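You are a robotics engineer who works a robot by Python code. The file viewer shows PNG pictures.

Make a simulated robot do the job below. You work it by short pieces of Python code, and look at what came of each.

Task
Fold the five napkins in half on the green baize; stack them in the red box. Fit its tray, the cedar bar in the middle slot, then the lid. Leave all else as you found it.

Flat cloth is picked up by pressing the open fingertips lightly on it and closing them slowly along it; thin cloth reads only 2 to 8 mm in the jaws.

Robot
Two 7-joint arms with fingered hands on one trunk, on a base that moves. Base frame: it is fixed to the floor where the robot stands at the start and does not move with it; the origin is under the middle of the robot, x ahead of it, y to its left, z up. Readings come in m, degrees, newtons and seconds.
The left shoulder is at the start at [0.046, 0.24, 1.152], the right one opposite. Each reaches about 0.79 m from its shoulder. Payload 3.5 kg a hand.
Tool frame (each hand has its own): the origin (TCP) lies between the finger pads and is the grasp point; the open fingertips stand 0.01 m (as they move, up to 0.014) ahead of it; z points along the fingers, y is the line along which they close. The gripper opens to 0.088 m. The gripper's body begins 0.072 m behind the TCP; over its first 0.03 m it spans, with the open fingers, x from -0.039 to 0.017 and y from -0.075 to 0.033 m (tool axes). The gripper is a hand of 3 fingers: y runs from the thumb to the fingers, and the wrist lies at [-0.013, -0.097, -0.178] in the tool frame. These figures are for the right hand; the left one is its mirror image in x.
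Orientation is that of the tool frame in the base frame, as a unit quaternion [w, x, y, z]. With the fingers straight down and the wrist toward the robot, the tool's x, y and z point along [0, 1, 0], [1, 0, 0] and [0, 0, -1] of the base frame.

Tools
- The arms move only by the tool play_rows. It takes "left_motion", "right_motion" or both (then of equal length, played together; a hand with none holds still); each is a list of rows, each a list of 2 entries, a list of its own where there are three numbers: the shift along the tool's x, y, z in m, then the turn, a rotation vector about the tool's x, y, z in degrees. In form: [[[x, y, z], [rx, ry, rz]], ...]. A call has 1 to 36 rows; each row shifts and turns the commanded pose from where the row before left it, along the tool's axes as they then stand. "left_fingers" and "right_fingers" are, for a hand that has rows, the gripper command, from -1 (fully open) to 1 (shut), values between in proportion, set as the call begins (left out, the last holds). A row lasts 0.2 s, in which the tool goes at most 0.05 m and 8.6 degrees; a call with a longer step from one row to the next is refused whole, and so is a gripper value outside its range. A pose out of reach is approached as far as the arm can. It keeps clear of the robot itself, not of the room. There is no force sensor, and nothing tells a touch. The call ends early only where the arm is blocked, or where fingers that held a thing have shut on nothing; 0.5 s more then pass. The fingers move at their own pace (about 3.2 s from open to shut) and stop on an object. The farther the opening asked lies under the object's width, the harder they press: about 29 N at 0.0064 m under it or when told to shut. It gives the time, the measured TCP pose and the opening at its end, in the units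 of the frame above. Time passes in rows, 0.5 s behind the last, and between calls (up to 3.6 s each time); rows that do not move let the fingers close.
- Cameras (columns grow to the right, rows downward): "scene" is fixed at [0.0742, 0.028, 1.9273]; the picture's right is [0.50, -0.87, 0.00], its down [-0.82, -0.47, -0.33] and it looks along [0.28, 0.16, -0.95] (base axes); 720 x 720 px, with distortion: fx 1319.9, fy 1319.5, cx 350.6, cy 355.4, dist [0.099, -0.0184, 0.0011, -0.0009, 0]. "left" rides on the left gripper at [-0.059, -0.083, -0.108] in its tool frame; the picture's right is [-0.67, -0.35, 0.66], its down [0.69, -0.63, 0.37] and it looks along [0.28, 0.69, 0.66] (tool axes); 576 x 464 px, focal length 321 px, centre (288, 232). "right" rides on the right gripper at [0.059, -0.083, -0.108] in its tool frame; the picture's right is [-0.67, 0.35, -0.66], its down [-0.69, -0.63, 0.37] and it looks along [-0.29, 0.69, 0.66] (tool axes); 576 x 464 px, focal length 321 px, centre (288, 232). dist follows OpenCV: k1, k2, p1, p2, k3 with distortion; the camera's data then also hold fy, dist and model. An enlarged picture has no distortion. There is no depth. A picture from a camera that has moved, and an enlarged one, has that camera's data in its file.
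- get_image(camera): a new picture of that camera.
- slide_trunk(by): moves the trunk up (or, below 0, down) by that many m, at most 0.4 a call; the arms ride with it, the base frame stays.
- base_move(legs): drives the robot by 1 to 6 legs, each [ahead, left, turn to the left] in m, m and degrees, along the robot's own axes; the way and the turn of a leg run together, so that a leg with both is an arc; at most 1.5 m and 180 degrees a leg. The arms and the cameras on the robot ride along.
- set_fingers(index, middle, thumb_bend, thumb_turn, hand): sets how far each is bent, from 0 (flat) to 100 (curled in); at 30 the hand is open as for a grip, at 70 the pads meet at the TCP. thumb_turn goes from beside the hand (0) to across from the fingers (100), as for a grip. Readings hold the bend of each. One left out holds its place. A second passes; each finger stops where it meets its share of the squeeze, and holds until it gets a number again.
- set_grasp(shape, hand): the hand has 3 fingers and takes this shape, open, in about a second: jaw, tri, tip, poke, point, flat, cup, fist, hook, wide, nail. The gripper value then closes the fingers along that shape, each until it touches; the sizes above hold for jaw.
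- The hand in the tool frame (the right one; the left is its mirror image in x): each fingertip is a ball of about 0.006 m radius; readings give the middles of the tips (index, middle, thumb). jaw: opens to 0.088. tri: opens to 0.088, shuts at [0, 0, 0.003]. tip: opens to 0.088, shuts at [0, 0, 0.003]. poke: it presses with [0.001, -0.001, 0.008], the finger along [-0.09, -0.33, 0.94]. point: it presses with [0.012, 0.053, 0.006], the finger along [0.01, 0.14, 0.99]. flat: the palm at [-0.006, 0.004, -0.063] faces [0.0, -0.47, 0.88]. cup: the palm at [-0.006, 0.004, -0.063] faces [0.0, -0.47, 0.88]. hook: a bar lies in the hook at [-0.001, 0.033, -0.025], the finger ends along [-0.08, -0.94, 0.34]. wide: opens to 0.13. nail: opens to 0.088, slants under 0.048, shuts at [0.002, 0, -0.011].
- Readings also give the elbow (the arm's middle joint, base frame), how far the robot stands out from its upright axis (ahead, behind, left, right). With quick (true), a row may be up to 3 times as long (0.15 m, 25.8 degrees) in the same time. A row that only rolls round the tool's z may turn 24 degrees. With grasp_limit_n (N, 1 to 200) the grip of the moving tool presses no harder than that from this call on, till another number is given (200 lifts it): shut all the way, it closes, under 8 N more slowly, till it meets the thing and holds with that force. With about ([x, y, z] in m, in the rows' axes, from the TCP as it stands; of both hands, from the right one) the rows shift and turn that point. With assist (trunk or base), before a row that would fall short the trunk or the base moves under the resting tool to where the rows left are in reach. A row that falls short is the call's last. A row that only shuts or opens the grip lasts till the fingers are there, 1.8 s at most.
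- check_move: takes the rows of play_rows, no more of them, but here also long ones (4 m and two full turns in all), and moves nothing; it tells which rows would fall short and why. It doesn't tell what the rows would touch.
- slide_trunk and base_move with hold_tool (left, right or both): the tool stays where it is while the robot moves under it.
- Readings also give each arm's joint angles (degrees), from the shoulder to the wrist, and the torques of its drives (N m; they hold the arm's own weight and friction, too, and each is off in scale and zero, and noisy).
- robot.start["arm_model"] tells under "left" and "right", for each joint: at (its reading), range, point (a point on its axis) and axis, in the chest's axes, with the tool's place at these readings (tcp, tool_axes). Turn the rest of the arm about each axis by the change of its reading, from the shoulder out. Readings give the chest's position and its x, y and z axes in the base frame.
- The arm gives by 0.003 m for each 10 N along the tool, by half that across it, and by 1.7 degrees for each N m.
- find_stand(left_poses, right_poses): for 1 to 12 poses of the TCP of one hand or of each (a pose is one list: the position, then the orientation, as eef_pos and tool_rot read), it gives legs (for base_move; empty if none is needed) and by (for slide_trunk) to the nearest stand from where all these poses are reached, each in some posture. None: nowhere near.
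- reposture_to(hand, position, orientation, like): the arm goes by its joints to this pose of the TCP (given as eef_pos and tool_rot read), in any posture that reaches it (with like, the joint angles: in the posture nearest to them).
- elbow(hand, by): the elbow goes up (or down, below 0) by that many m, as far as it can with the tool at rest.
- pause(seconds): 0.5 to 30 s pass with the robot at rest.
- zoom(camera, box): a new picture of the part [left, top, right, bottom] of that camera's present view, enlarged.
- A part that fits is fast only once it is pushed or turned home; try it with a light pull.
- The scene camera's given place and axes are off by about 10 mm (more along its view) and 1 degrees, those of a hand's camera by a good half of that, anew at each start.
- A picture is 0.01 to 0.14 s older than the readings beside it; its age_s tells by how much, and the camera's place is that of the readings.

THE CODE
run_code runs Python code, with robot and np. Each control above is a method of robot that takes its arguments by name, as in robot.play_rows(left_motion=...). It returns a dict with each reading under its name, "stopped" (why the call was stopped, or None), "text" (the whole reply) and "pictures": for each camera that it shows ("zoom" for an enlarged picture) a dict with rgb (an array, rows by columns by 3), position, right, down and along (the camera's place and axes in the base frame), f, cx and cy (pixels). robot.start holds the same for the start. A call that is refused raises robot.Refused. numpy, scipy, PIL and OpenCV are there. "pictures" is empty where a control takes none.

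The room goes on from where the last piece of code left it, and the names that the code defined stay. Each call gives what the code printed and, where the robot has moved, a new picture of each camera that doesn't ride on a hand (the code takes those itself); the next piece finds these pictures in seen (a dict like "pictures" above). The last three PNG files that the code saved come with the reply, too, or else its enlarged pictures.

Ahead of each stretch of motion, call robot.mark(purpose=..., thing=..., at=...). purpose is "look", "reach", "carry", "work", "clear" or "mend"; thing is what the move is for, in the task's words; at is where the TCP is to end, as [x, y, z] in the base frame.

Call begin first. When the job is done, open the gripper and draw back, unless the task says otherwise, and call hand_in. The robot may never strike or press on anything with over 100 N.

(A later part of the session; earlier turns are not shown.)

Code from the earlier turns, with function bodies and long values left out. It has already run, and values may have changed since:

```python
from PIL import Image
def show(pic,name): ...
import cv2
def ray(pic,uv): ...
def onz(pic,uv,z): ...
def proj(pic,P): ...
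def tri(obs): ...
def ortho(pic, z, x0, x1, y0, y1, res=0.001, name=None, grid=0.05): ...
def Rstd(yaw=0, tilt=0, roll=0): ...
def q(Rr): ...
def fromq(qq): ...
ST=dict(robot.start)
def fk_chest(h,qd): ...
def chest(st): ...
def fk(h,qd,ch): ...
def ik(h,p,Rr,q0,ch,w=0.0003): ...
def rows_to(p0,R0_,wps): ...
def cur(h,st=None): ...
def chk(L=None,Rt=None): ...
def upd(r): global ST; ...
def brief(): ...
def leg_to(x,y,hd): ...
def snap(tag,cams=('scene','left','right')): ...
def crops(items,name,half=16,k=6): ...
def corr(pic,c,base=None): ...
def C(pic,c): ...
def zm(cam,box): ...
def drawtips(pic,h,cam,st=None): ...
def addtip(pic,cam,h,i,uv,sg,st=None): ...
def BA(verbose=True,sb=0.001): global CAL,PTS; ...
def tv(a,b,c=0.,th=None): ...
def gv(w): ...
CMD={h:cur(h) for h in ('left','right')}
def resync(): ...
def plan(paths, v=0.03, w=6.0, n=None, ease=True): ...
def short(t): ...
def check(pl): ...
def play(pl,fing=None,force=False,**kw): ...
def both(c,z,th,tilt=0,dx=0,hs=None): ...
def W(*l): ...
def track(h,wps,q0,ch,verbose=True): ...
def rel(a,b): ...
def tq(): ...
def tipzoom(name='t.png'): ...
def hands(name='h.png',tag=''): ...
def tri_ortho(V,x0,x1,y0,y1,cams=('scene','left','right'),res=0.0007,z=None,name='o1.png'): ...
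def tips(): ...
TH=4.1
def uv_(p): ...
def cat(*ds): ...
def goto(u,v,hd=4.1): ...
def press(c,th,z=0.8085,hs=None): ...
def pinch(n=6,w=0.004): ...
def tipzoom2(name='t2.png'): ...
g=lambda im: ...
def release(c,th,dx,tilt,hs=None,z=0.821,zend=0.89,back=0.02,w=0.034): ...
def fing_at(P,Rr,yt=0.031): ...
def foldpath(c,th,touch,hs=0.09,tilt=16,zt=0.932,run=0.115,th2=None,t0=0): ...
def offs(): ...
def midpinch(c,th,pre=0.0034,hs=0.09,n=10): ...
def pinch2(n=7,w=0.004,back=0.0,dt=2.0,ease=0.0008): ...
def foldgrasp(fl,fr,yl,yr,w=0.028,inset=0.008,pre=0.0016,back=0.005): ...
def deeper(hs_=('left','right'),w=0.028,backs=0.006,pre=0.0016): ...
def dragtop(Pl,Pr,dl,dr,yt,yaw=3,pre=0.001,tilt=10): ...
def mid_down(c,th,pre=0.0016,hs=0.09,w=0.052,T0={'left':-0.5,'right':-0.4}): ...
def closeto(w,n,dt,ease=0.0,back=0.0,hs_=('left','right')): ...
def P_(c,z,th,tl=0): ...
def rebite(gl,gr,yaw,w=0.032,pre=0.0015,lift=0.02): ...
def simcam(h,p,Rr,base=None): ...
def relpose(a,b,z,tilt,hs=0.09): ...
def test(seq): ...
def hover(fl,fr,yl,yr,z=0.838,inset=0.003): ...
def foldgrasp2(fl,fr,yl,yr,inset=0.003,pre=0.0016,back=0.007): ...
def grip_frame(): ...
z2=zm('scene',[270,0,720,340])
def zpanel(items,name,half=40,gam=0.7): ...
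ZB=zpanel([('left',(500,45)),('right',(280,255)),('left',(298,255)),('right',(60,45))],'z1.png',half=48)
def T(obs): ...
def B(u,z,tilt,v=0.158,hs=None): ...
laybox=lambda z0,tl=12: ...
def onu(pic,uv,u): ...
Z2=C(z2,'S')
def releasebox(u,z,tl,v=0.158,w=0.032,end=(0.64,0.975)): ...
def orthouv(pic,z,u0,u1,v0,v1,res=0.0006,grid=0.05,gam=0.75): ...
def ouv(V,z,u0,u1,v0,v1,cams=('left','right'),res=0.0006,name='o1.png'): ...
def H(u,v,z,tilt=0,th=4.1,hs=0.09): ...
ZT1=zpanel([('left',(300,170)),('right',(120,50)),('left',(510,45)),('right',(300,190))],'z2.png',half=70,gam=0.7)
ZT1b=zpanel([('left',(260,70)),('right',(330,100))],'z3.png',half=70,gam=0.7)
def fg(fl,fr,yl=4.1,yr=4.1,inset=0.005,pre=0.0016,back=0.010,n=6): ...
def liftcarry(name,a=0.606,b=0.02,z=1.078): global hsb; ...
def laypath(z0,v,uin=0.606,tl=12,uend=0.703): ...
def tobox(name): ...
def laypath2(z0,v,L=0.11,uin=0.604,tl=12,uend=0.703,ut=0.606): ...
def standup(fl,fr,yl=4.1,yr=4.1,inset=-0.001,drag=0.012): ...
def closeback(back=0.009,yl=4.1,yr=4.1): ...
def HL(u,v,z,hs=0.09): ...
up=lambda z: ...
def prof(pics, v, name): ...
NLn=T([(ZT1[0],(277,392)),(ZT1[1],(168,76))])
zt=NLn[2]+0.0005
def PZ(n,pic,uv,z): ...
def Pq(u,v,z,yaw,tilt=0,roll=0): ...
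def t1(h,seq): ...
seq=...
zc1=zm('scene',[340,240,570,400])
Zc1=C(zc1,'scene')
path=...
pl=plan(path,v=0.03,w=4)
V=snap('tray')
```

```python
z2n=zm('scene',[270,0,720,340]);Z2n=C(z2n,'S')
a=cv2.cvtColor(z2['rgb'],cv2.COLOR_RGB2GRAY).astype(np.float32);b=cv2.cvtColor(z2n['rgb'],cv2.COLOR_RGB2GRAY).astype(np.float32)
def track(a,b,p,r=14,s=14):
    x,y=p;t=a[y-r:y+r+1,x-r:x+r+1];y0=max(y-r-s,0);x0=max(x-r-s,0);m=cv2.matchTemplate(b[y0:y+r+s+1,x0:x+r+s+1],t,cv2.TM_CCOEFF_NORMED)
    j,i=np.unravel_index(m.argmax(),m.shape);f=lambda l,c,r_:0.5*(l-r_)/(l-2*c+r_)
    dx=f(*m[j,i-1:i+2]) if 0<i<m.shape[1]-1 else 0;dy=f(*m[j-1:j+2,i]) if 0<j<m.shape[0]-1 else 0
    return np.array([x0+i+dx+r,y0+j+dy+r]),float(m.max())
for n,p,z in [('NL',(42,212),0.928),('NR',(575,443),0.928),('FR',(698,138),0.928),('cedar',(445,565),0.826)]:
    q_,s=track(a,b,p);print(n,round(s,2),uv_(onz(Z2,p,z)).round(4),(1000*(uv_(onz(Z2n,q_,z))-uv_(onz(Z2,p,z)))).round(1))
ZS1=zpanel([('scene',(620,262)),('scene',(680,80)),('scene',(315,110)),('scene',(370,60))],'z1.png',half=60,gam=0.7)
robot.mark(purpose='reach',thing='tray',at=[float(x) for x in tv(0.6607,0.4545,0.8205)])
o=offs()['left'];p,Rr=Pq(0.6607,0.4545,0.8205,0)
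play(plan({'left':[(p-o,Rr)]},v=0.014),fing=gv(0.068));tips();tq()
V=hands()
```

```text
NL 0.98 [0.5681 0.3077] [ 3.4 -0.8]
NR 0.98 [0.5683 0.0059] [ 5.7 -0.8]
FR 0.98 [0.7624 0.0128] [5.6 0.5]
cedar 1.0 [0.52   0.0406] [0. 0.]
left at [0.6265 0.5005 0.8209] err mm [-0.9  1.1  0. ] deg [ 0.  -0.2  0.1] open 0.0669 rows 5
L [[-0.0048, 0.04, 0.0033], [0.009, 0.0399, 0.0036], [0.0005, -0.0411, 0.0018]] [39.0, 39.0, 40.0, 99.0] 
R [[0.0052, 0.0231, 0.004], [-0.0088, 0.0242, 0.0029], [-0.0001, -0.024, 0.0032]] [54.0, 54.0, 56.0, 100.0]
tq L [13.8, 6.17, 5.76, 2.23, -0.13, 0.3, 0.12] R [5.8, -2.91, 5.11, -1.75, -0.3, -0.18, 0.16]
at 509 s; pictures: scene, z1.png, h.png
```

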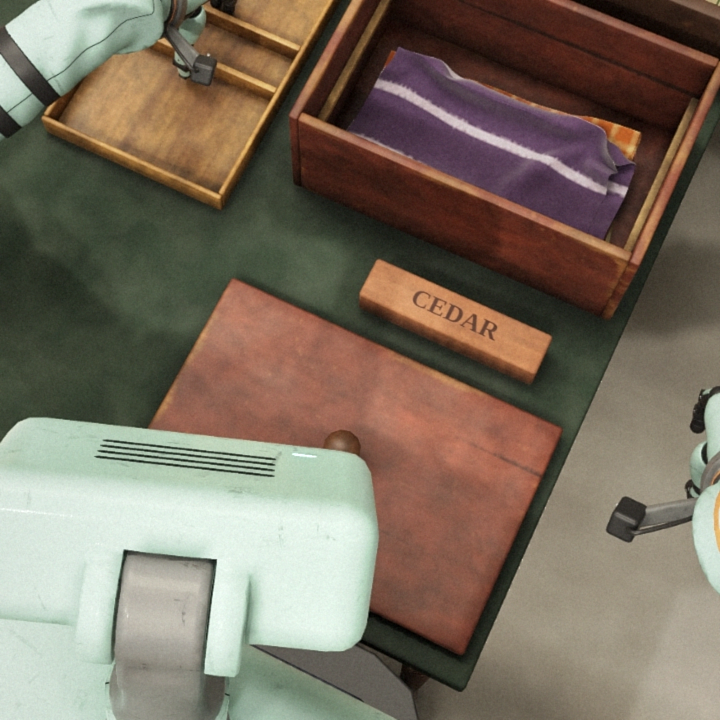

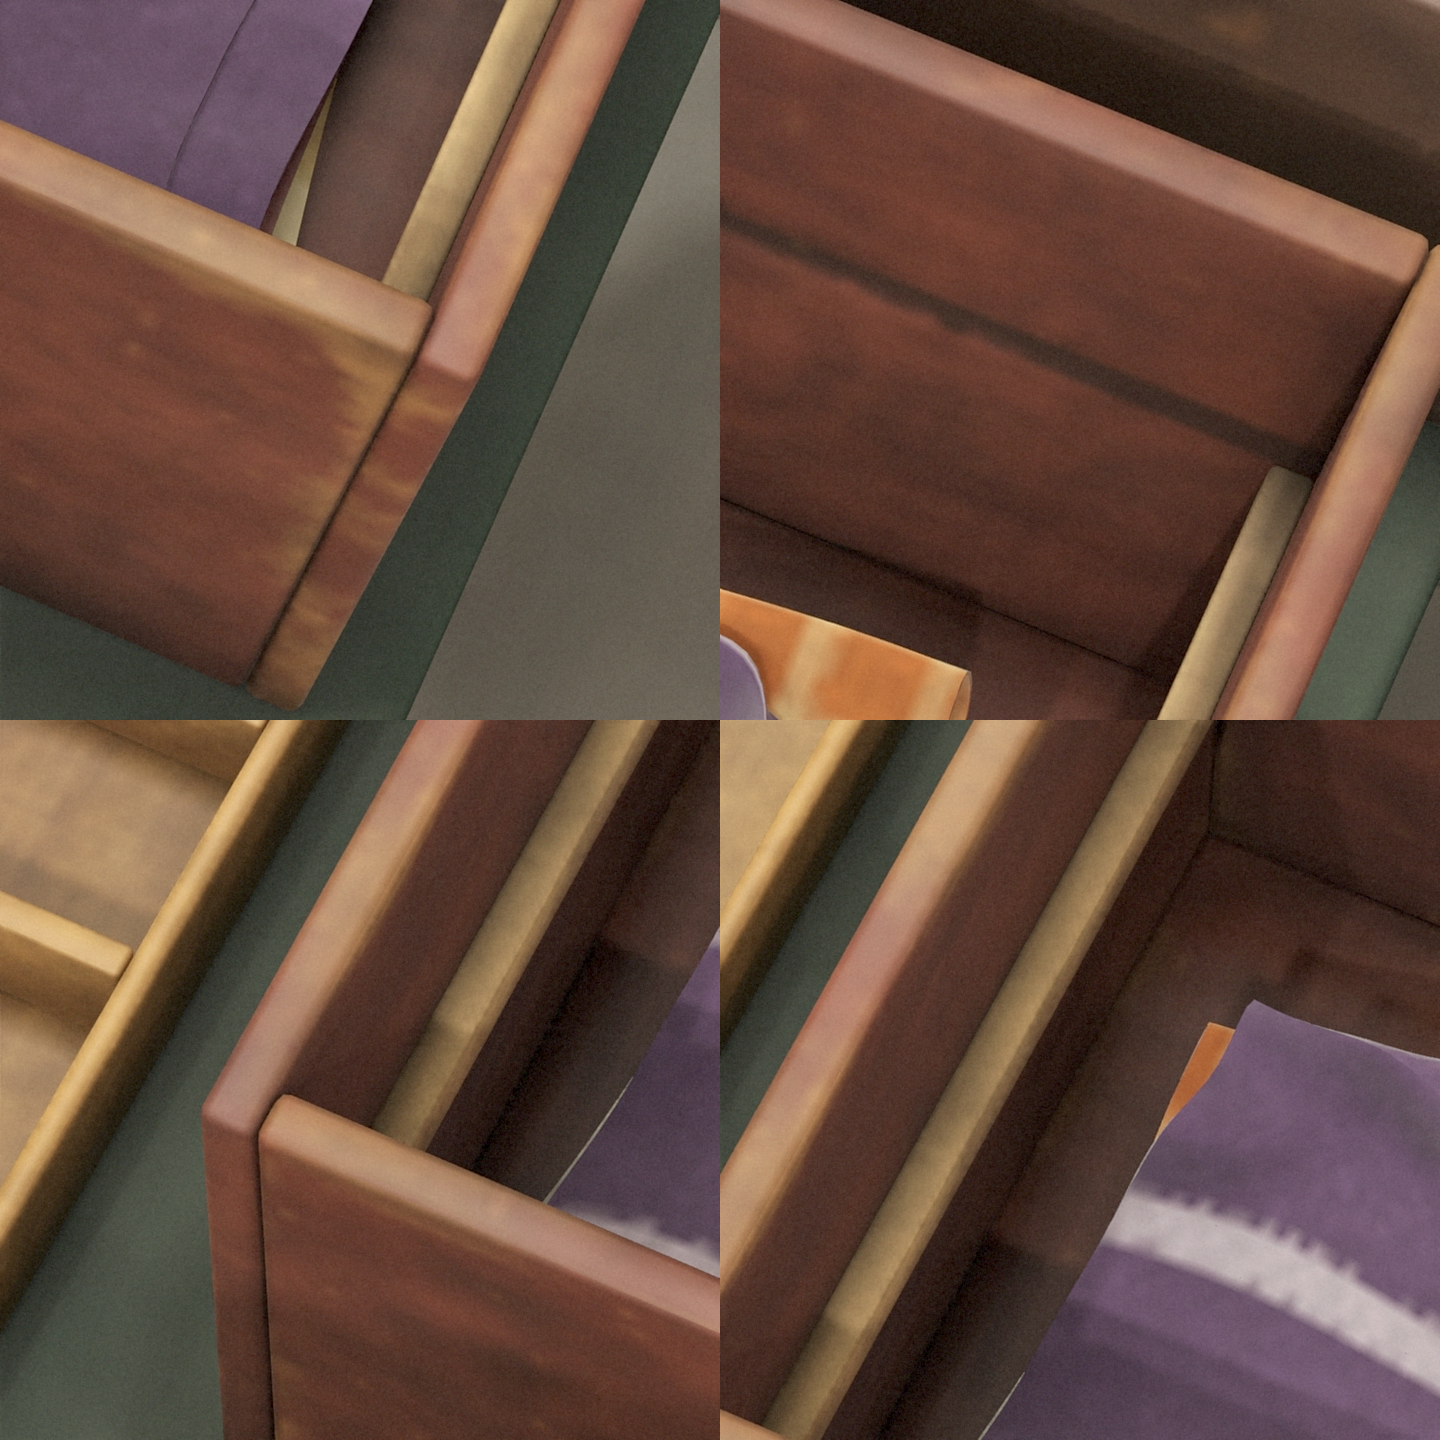

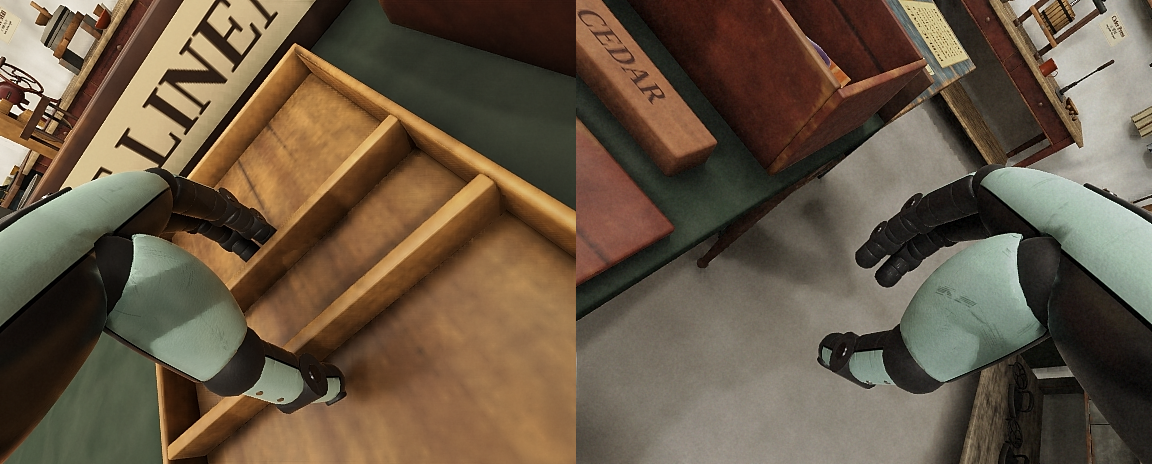

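```python
robot.mark(purpose='reach',thing='tray',at=[float(x) for x in tv(0.6607,0.4545,0.8205)])
play({'left':[CMD['left']]*4},fing=gv(0.047));tips();tq()
VG=snap('traygrip',('left','scene'));PG=cur('left')
robot.mark(purpose='carry',thing='tray',at=[float(x) for x in tv(0.655,0.4545,0.86)])
p,Rr=CMD['left']
play(plan({'left':[(p+[0,0,0.012],Rr),(p+tv(-0.006,0,0.04),Rr)]},v=0.012));tips();tq()
V=snap('traylift');Image.fromarray(np.hstack([VG['left']['rgb'],V['left']['rgb']])).save('h.png')
```

```text
left at [0.6265 0.5002 0.8212] err mm [-0.9  0.8  0.3] deg [ 0.  -0.2  0.1] open 0.0505 rows 4
L [[-0.0055, 0.0292, 0.0045], [0.0087, 0.0309, 0.0035], [-0.0004, -0.0331, 0.0027]] [48.0, 47.0, 47.0, 100.0] 
R [[0.0052, 0.0231, 0.004], [-0.0088, 0.0242, 0.0029], [-0.0001, -0.024, 0.0032]] [54.0, 54.0, 56.0, 100.0]
tq L [13.37, 6.45, 6.06, 2.48, -0.17, 0.3, 0.06] R [5.55, -3.19, 5.56, -1.97, -0.32, -0.15, 0.14]
left at [0.6205 0.4997 0.8607] err mm [-0.9  0.7 -0.2] deg [ 0.  -0.2  0.1] open 0.0494 rows 4
L [[-0.0053, 0.0306, 0.003], [0.0087, 0.0309, 0.0035], [-0.0003, -0.0331, 0.0017]] [48.0, 47.0, 48.0, 100.0] 
R [[0.0052, 0.0231, 0.004], [-0.0088, 0.0242, 0.0029], [-0.0001, -0.024, 0.0032]] [54.0, 54.0, 56.0, 100.0]
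tq L [15.37, 7.0, 6.98, 1.91, -0.16, 0.34, 0.07] R [5.82, -2.68, 4.92, -1.56, -0.31, -0.17, 0.14]
at 512 s; pictures: scene, h.png
```

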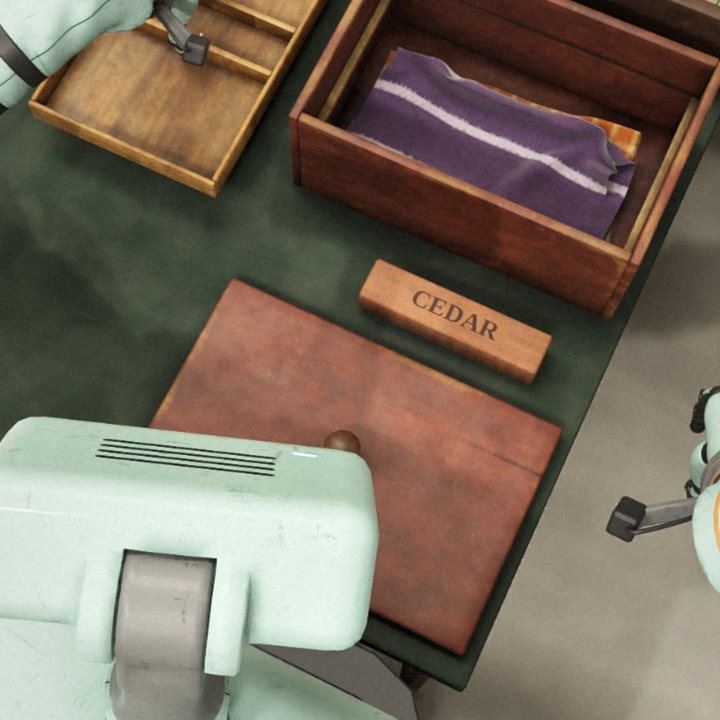

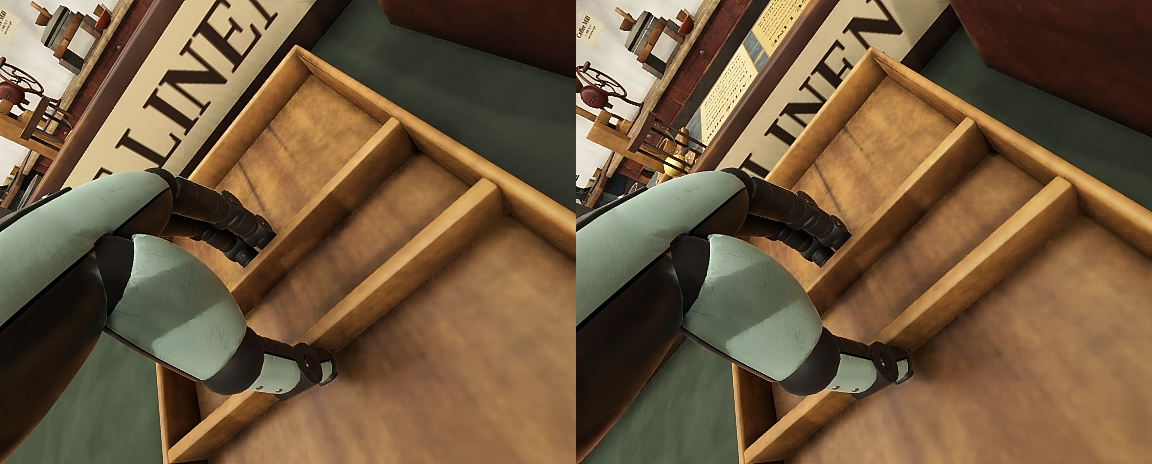

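```python
seq=[Pq(0.645,0.452,0.94,-3),Pq(0.635,0.42,0.975,-22),Pq(0.635,0.34,0.98,-55),Pq(0.655,0.23,0.978,-82),Pq(0.6716,0.1577,0.968,-89.8),Pq(0.6716,0.1577,0.958,-89.8)]
pl=plan({'left':seq},v=0.02,w=5);print(check(pl),len(pl['left']))
robot.mark(purpose='carry',thing='tray',at=[float(x) for x in tv(0.6716,0.1577,0.958)])
play(pl);tips();tq();print(ST['left_joint angles'],ST['left_elbow'],uv_(cur('left')[0]))
V=snap('trayover');Image.fromarray(np.hstack([V['left']['rgb'],V['right']['rgb']])).save('h.png');VH=V
ZS2=zpanel([('scene',(620,250)),('scene',(680,70)),('scene',(315,100)),('scene',(470,170))],'z1.png',half=60,gam=0.7)
```

```text
every row is in reach 28
left at [0.66   0.2046 0.9589] err mm [ 1.4 -0.7  0.9] deg [ 0.  -0.1  0.1] open 0.0494 rows 28
L [[-0.0053, 0.0306, 0.003], [0.0087, 0.0309, 0.0035], [-0.0003, -0.0331, 0.0017]] [48.0, 47.0, 48.0, 100.0] 
R [[0.0052, 0.0231, 0.004], [-0.0088, 0.0242, 0.0029], [-0.0001, -0.024, 0.0032]] [54.0, 54.0, 56.0, 100.0]
tq L [20.96, 4.56, 2.61, 3.55, 0.38, 0.47, 0.06] R [5.61, -3.24, 5.21, -1.8, -0.31, -0.19, 0.17]
[102.1, 16.6, -26.5, 22.8, 114.1, -108.8, -30.7] [0.383, 0.361, 1.09] [0.6729 0.1569]
at 518 s; pictures: scene, h.png, z1.png
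```

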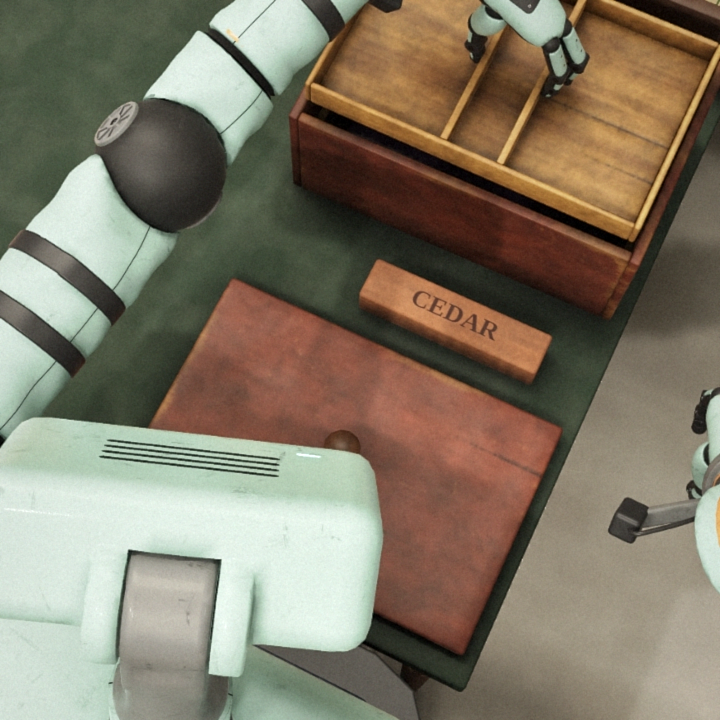

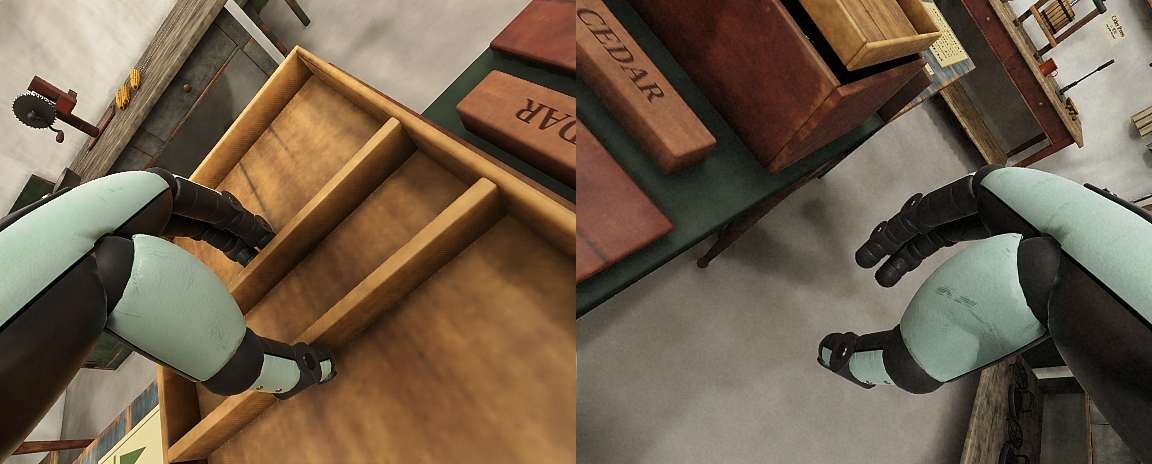

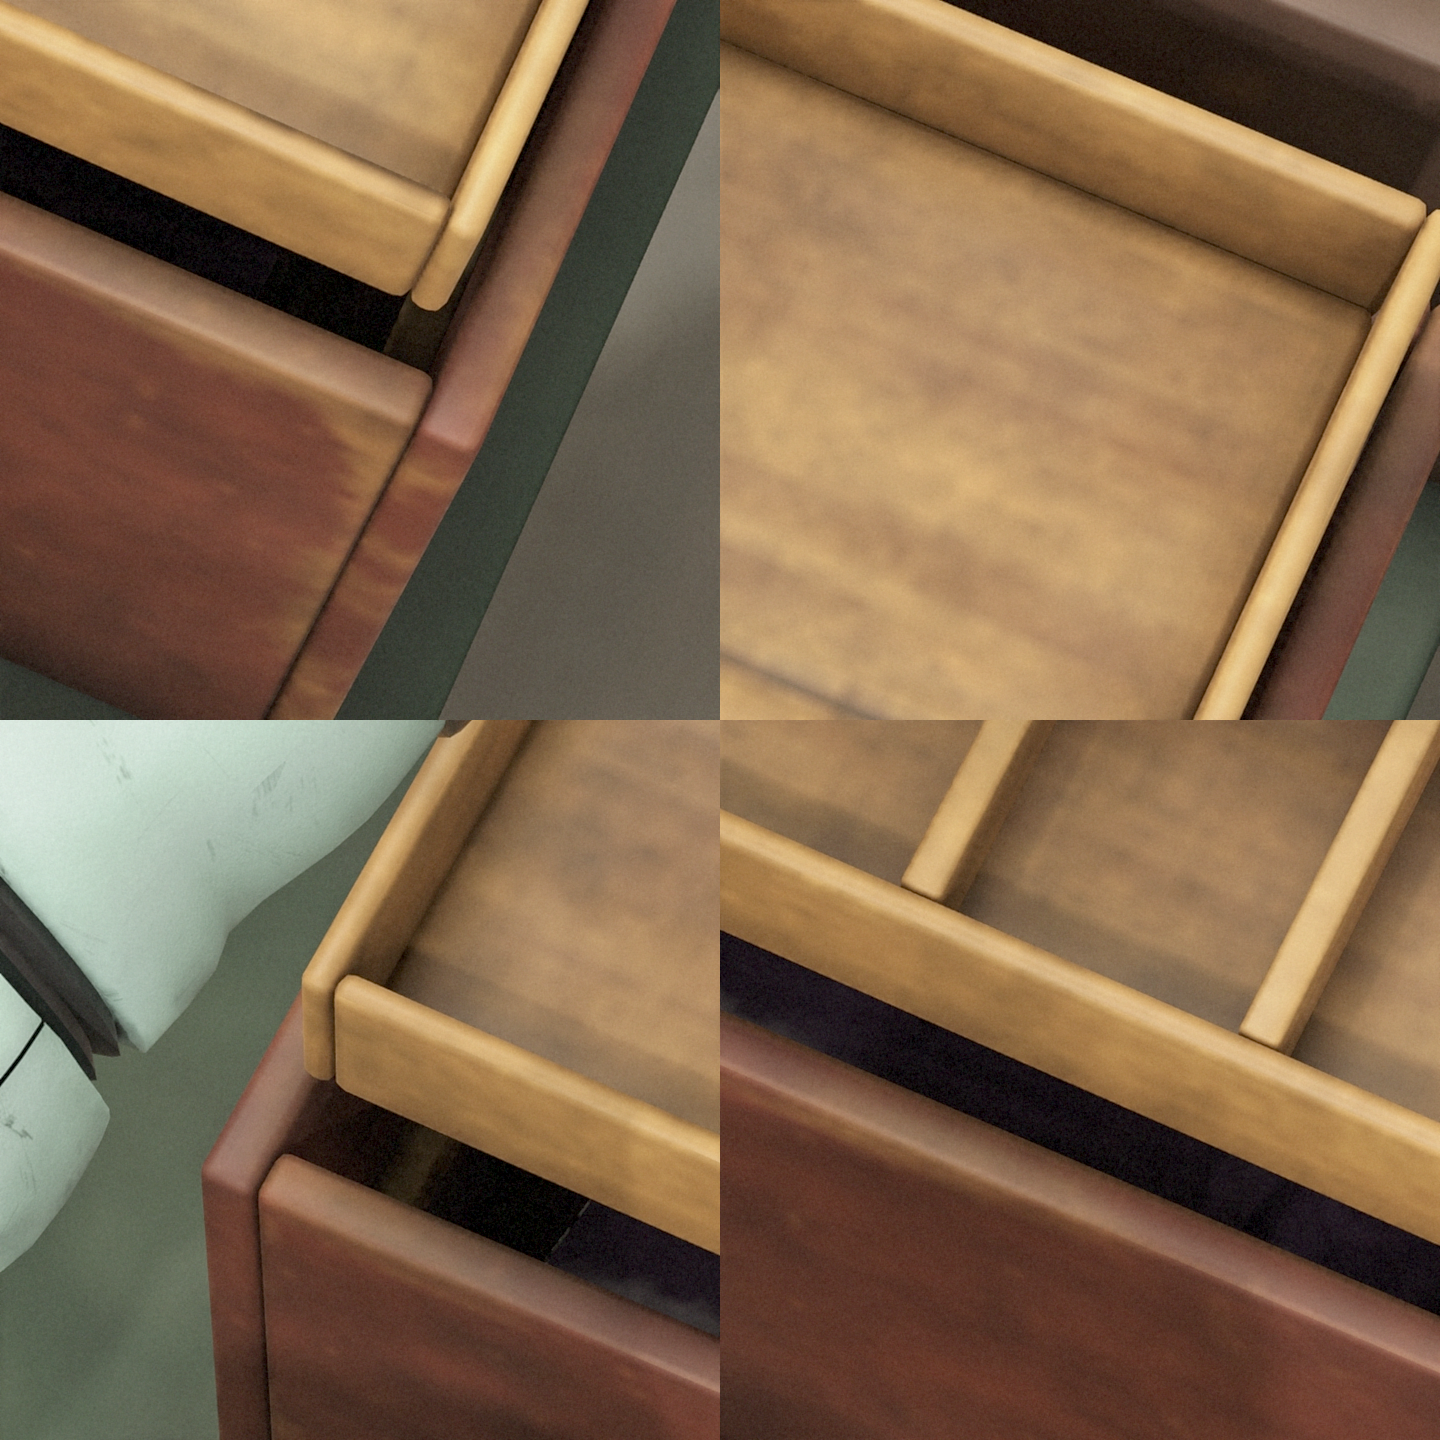

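```python
ZR=zpanel([('right',(275,70)),('right',(345,45))],'z2.png',half=48,gam=0.6)
zt=0.9657
for n,pic,uv,z in [('tray NR outer top',ZS2[0],(477,236),zt-0.001),('tray NR outer bottom',ZS2[0],(445,308),zt-0.026),('tray right edge top',ZS2[0],(586,2),zt-0.001),('tray right edge top far',ZS2[1],(520,718),zt-0.001),('tray FR notch',ZS2[1],(706,212),zt),('tray NL outer top',ZS2[2],(302,256),zt-0.001),('tray NL bottom',ZS2[2],(305,355),zt-0.026),('tray near bottom edge',ZS2[3],(0,208),zt-0.0265),('tray near bottom edge',ZS2[3],(719,596),zt-0.0265),
  ('box NR inner',ZS2[0],(434,379),0.927),('box NR outer',ZS2[0],(474,450),0.927),('box right outer',ZS2[0],(673,0),0.927),('box right outer far',ZS2[1],(606,719),0.927),('box NL inner',ZS2[2],(285,433),0.927),('box NL outer',ZS2[2],(201,455),0.927),('box near inner',ZS2[3],(0,287),0.927),('box near inner',ZS2[3],(719,657),0.927),('box FR notch',ZS1[1],(709,248),0.928),('box FR inner',ZS1[1],(688,287),0.927)]:
    PZ(n,pic,uv,z)
```

```text
tray NR outer top [0.5806 0.0097]
tray NR outer bottom [0.582  0.0092]
tray right edge top [0.6189 0.0093]
tray right edge top far [0.6787 0.0089]
tray FR notch [0.7631 0.0142]
tray NL outer top [0.5832 0.3054]
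tray NL bottom [0.5825 0.3052]
tray near bottom edge [0.5825 0.2088]
tray near bottom edge [0.5717 0.0959]
box NR inner [0.578  0.0063]
box NR outer [ 0.5706 -0.0024]
box right outer [ 0.6458 -0.0021]
box right outer far [ 0.7077 -0.0028]
box NL inner [0.5766 0.3058]
box NL outer [0.5682 0.3148]
box near inner [0.5775 0.2058]
box near inner [0.5693 0.0931]
box FR notch [0.7757 0.0076]
box FR inner [0.769 0.008]
at 518 s; pictures: z2.png
```

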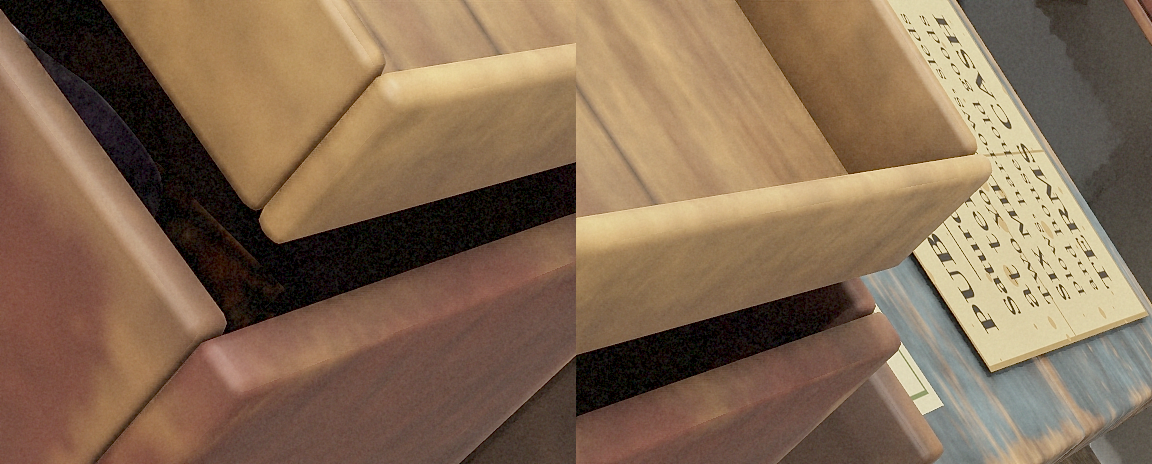

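```python
T([(ZR[0],(384,75)),(ZS2[0],(453,203))]);T([(ZR[1],(401,155)),(ZS2[1],(706,212))]);T([(ZR[0],(226,332)),(ZS2[0],(434,381))]);T([(ZR[1],(299,309)),(ZS1[1],(709,248))])
robot.mark(purpose='carry',thing='tray',at=[float(x) for x in tv(0.6708,0.1567,0.899)])
seq=[Pq(0.6708,0.1567,0.953,-89.4),Pq(0.6708,0.1567,0.936,-89.4)]
play(plan({'left':seq},v=0.006));tips();tq();print(uv_(cur('left')[0]))
V=snap('trayin');Image.fromarray(np.hstack([V['left']['rgb'],V['right']['rgb']])).save('h.png')
ZS3=zpanel([('scene',(620,250)),('scene',(315,100))],'z1.png',half=60,gam=0.7)
```

```text
u,v,z [0.5844 0.0146 0.9631] [0.0003, 0.0003]
u,v,z [0.7637 0.0139 0.965 ] [0.0003, 0.0003]
u,v,z [0.5768 0.0064 0.9288] [0.0002, 0.0002]
u,v,z [0.7736 0.0076 0.931 ] [0.0, 0.0]
left at [0.6597 0.2035 0.936 ] err mm [ 1.8 -0.8  0. ] deg [0.1 0.  0.1] open 0.0494 rows 5
L [[-0.0053, 0.0306, 0.003], [0.0087, 0.0309, 0.0035], [-0.0003, -0.0331, 0.0017]] [48.0, 47.0, 48.0, 100.0] 
R [[0.0052, 0.0231, 0.004], [-0.0088, 0.0242, 0.0029], [-0.0001, -0.024, 0.0032]] [54.0, 54.0, 56.0, 100.0]
tq L [20.84, 4.26, 2.97, 3.38, 0.41, 0.43, 0.08] R [5.96, -2.36, 4.67, -1.94, -0.33, -0.17, 0.1]
[0.6726 0.1558]
at 520 s; pictures: scene, h.png, z1.png
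```

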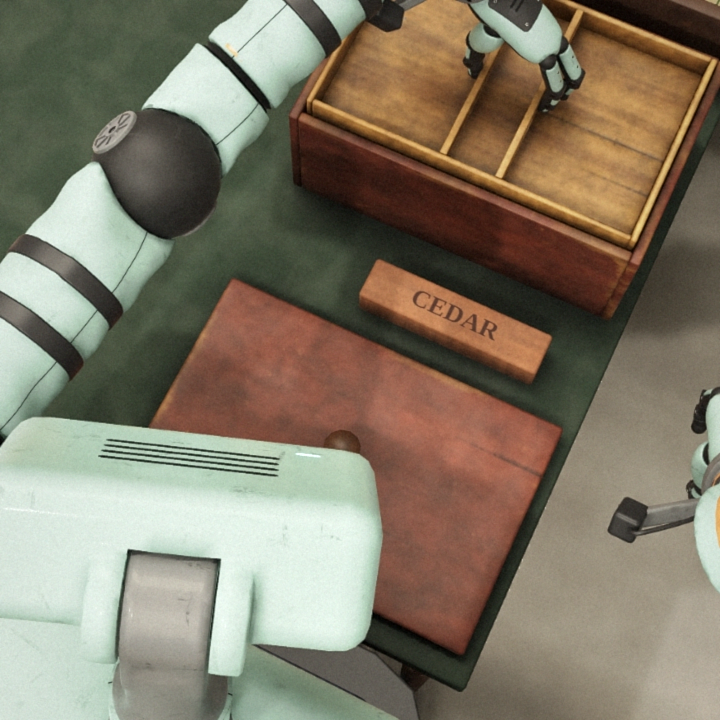

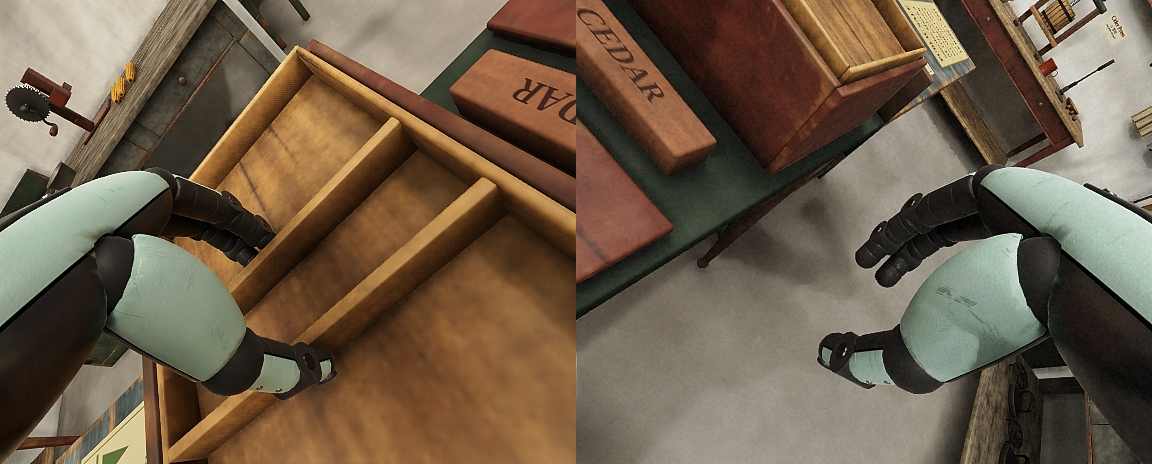

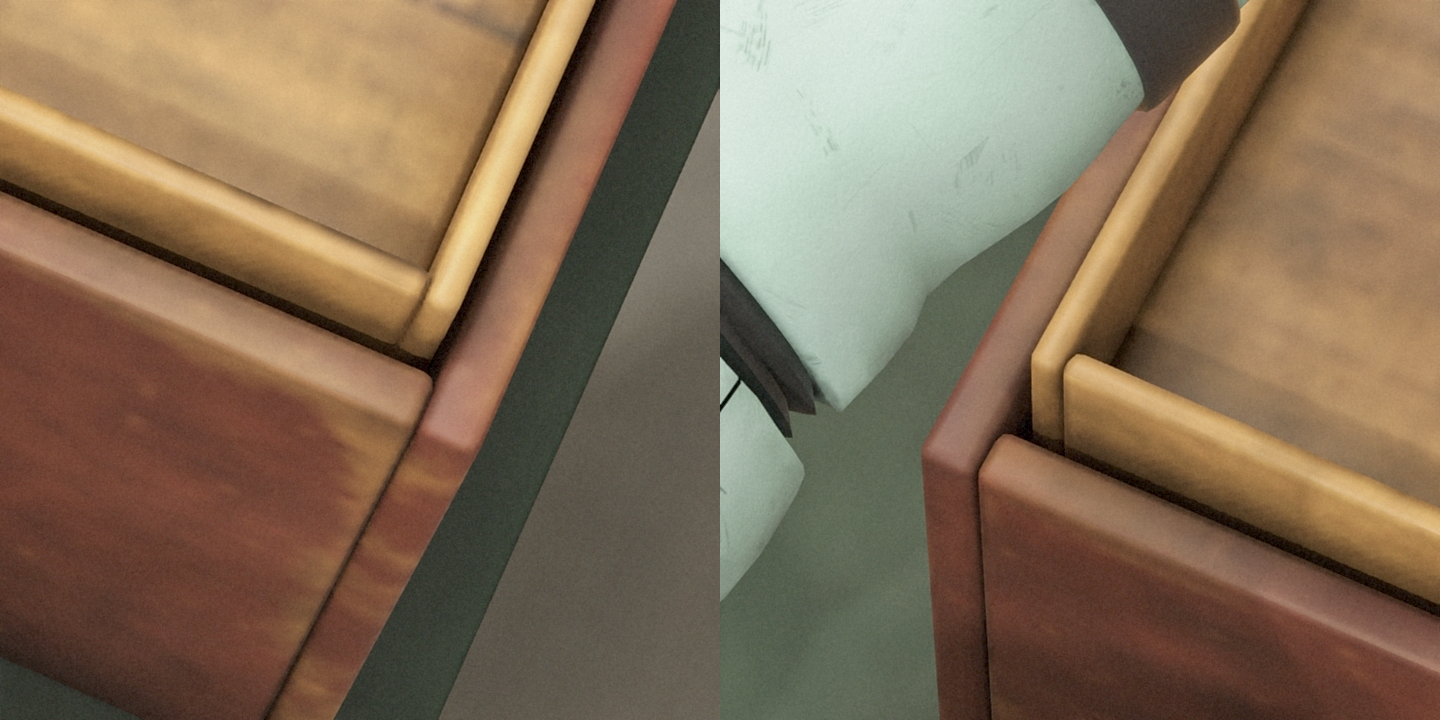

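```python
seq=[Pq(0.6702,0.157,0.905,-89.4),Pq(0.6702,0.157,0.896,-89.4)]
play(plan({'left':seq},v=0.008));tips();tq();print(uv_(cur('left')[0]),ST['left_joint angles'])
V=snap('trayseat');Image.fromarray(np.hstack([V['left']['rgb'],V['right']['rgb']])).save('h.png')
a=cv2.cvtColor(VH['left']['rgb'],cv2.COLOR_RGB2GRAY).astype(np.float32);b=cv2.cvtColor(V['left']['rgb'],cv2.COLOR_RGB2GRAY).astype(np.float32)
for p in [(299,56),(392,122),(482,183),(178,445)]: print(p,track(a,b,p,r=8,s=8))
```

```text
left at [0.6564 0.2055 0.8963] err mm [-0.9  1.   0.3] deg [ 0.1 -0.1  0.1] open 0.0494 rows 6
L [[-0.0053, 0.0306, 0.003], [0.0087, 0.0309, 0.0035], [-0.0003, -0.0331, 0.0017]] [48.0, 47.0, 48.0, 100.0] 
R [[0.0052, 0.0231, 0.004], [-0.0088, 0.0242, 0.0029], [-0.0001, -0.024, 0.0032]] [54.0, 54.0, 56.0, 100.0]
tq L [20.58, 3.95, 2.99, 3.67, 0.42, 0.35, 0.06] R [6.09, -3.09, 5.04, -2.19, -0.38, -0.13, 0.11]
[0.6694 0.158 ] [92.6, 16.9, -27.3, 32.1, 110.1, -103.4, -31.5]
(299, 56) (array([298.7286,  55.9907]), 0.7267038226127625)
(392, 122) (array([390.9302, 122.8041]), 0.8994057774543762)
(482, 183) (array([480.0936, 184.9698]), 0.9002922773361206)
(178, 445) (array([177.1853, 446.1312]), 0.978872537612915)
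at 522 s; pictures: scene, h.png
```

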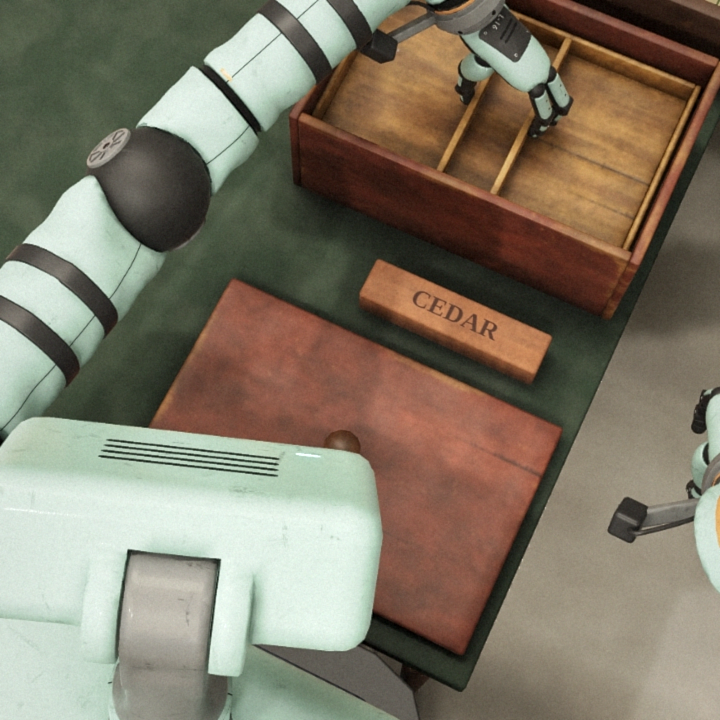

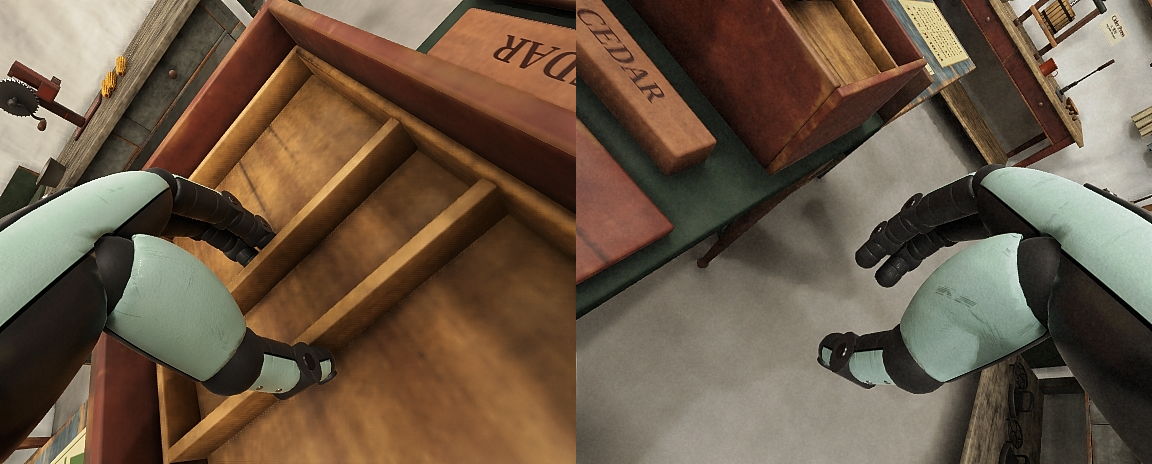

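```python
ZC=zpanel([('right',(105,140))],'z2.png',half=48,gam=0.7)
for z in (0.822,0.826):
    P=[PZ(n,Zc1,uv,z) for n,uv in [('FL',(120,168)),('FR',(665,410)),('NR',(612,531)),('NL',(60,275))]]
    print(z,np.mean(P,0).round(4),np.linalg.norm(P[0]-P[1]),np.linalg.norm(P[1]-P[2]),np.degrees(np.arctan2(-(P[0]-P[1])[0],(P[0]-P[1])[1])))
PZ('NR bottom',Zc1,(598,562),0.803);PZ('NL bottom',Zc1,(62,320),0.803)
```

```text
FL [0.5258 0.2074]
FR [0.5261 0.0374]
NR [0.4864 0.0367]
NL [0.4883 0.2085]
0.822 [0.5067 0.1225] 0.16995779119764168 0.03968691657909633 0.11262347774263361
FL [0.5242 0.2067]
FR [0.5245 0.0374]
NR [0.485  0.0367]
NL [0.4868 0.2078]
0.826 [0.5051 0.1222] 0.1693358828414083 0.03954169449260202 0.11262347774260614
NR bottom [0.4833 0.0368]
NL bottom [0.483 0.205]
at 522 s; pictures: z2.png
```

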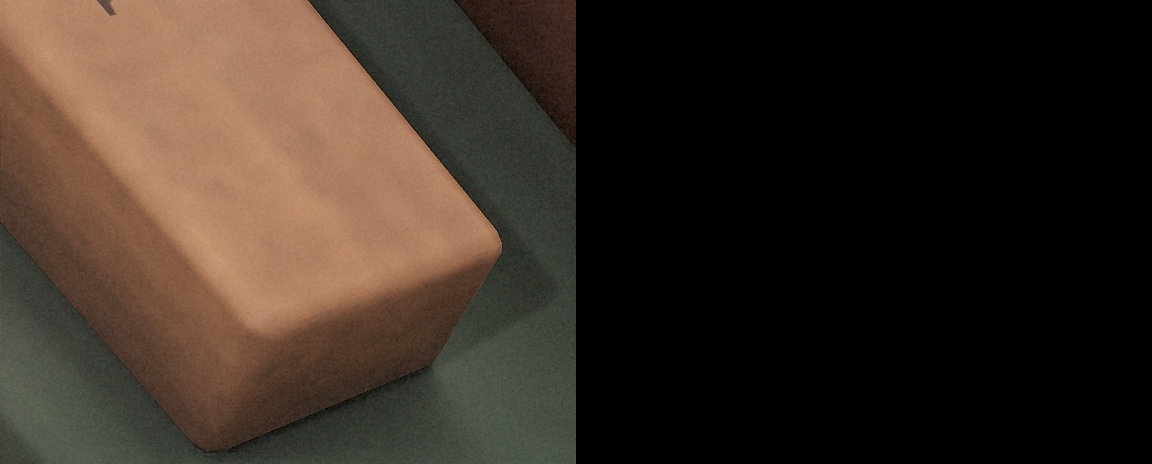

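```python
T([(ZC[0],(501,240)),(Zc1,(663,411))]);T([(ZC[0],(212,452)),(Zc1,(598,561))]);T([(ZC[0],(262,328)),(Zc1,(609,526))])
seq=[Pq(0.6702,0.157,0.93,-89.4),Pq(0.655,0.155,0.968,-80),Pq(0.58,0.14,0.975,-40),Pq(0.505,0.125,0.955,-6),Pq(0.499,0.1222,0.92,0),Pq(0.501,0.1222,0.872,0)]
pl=plan({'left':seq},v=0.022,w=6.5);pl['left']=[CMD['left']]*3+pl['left'];print(check(pl),len(pl['left']))
robot.mark(purpose='clear',thing='tray',at=[float(x) for x in tv(0.6702,0.157,0.95)])
play({'left':pl['left'][:6]},fing=gv(0.066))
robot.mark(purpose='reach',thing='cedar bar',at=[float(x) for x in tv(0.501,0.1222,0.872)])
play({'left':pl['left'][6:]},fing=gv(0.056));tips();print(ST['left_joint angles'],ST['left_elbow'])
V=snap('bar');Image.fromarray(np.hstack([V['left']['rgb'],V['right']['rgb']])).save('h.png');VC=V
ouv(V,0.828,0.44,0.60,0.0,0.25,cams=('left','scene'),res=0.0005)
```

```text
u,v,z [0.5193 0.0379 0.8367] [0.0003, 0.0003]
u,v,z [0.482  0.037  0.8067] [0.0002, 0.0002]
u,v,z [0.4817 0.038  0.8367] [0.0002, 0.0002]
every row is in reach 25
left at [0.6527 0.2049 0.9486] err mm [-1.   1.1  0.1] deg [-0.1 -0.2 -0.2] open 0.0654 rows 6
left at [0.4904 0.1588 0.8724] err mm [-0.6  1.1  0.4] deg [ 0.1 -0.2 -0.1] open 0.057 rows 19
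L [[-0.0049, 0.0342, 0.0041], [0.0089, 0.0338, 0.0026], [0.0003, -0.0349, 0.0036]] [44.0, 44.0, 44.0, 99.0] 
R [[0.0052, 0.0231, 0.004], [-0.0088, 0.0242, 0.0029], [-0.0001, -0.024, 0.0032]] [54.0, 54.0, 56.0, 100.0]
[89.4, 32.4, -67.7, 111.9, 86.3, -121.4, 133.4] [0.371, 0.451, 1.03]
at 530 s; pictures: scene, h.png, o1.png
```

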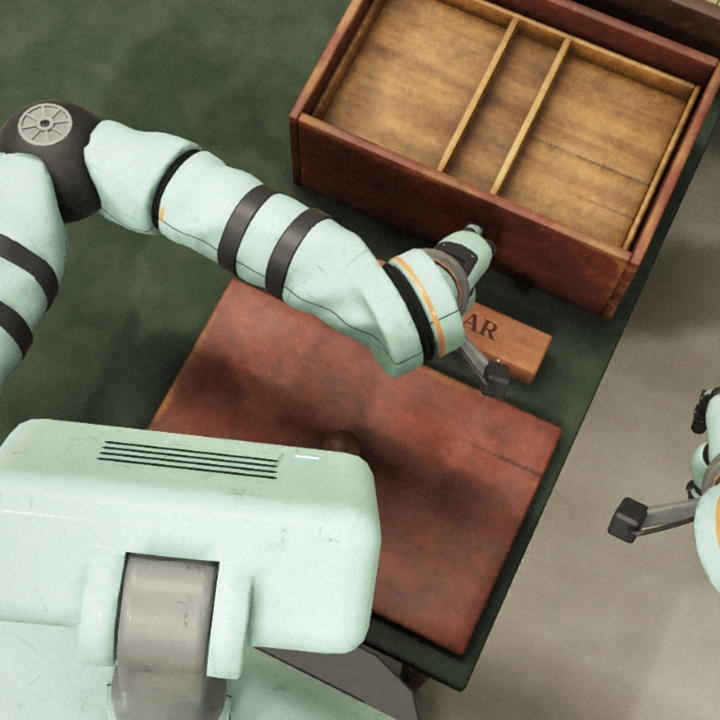

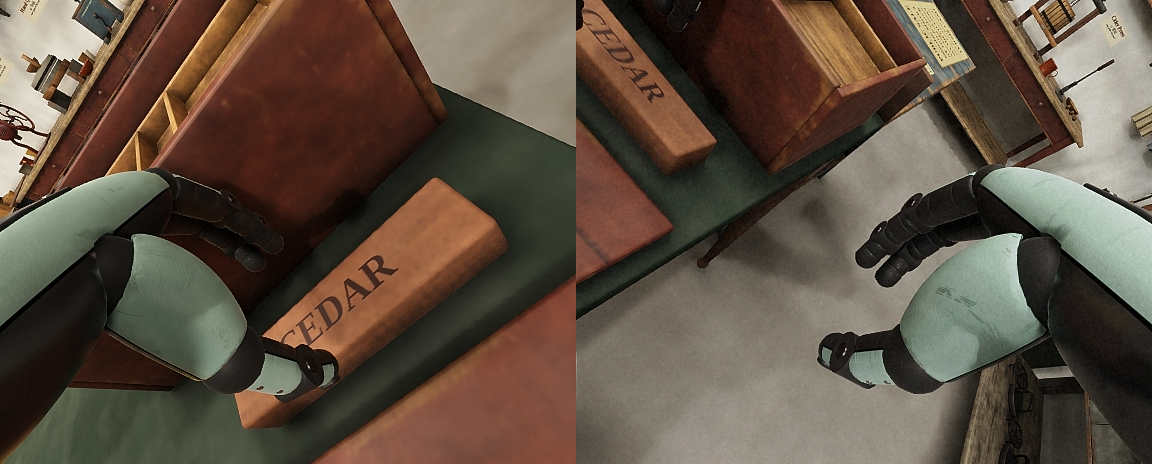

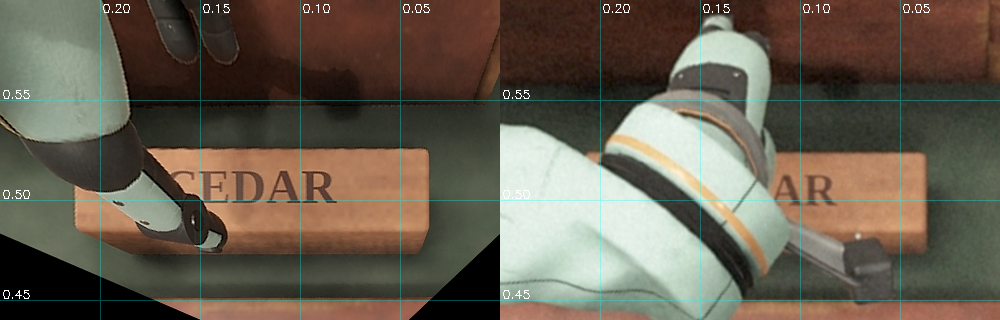

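```python
robot.mark(purpose='reach',thing='cedar bar',at=[float(x) for x in tv(0.5005,0.1213,0.832)])
o=offs()['left'];p,Rr=Pq(0.5012,0.1213,0.832,0.1)
play(plan({'left':[(p-o,Rr)]},v=0.013),fing=gv(0.052));tips()
VB0=snap('bar0',('left',))
play({'left':[CMD['left']]*4},fing=gv(0.031));tips();tq();PB=cur('left')
VB1_=snap('bar1',('left',))
Image.fromarray(np.hstack([VB0['left']['rgb'],VB1_['left']['rgb']])).save('h.png')
ZL=zpanel([('scene',(500,60)),('scene',(470,165))],'z1.png',half=60,gam=0.7)
```

```text
left at [0.4913 0.1565 0.8318] err mm [-0.5  0.8  0.2] deg [ 0.1 -0.2 -0.2] open 0.0528 rows 4
L [[-0.0049, 0.0318, 0.0041], [0.0093, 0.0318, 0.0031], [-0.0002, -0.0332, 0.0019]] [46.0, 46.0, 46.0, 100.0] 
R [[0.0052, 0.0231, 0.004], [-0.0088, 0.0242, 0.0029], [-0.0001, -0.024, 0.0032]] [54.0, 54.0, 56.0, 100.0]
left at [0.4914 0.1565 0.8319] err mm [-0.4  0.8  0.3] deg [ 0.1 -0.2 -0.2] open 0.035 rows 4
L [[-0.0053, 0.0224, 0.003], [0.0094, 0.0227, 0.003], [0.0, -0.0242, 0.0022]] [55.0, 54.0, 55.0, 100.0] 
R [[0.0052, 0.0231, 0.004], [-0.0088, 0.0242, 0.0029], [-0.0001, -0.024, 0.0032]] [54.0, 54.0, 56.0, 100.0]
tq L [14.25, 2.43, 6.66, 0.91, -0.26, -0.25, 0.08] R [6.36, -2.78, 5.09, -1.88, -0.34, -0.12, 0.08]
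at 533 s; pictures: scene, h.png, z1.png
```

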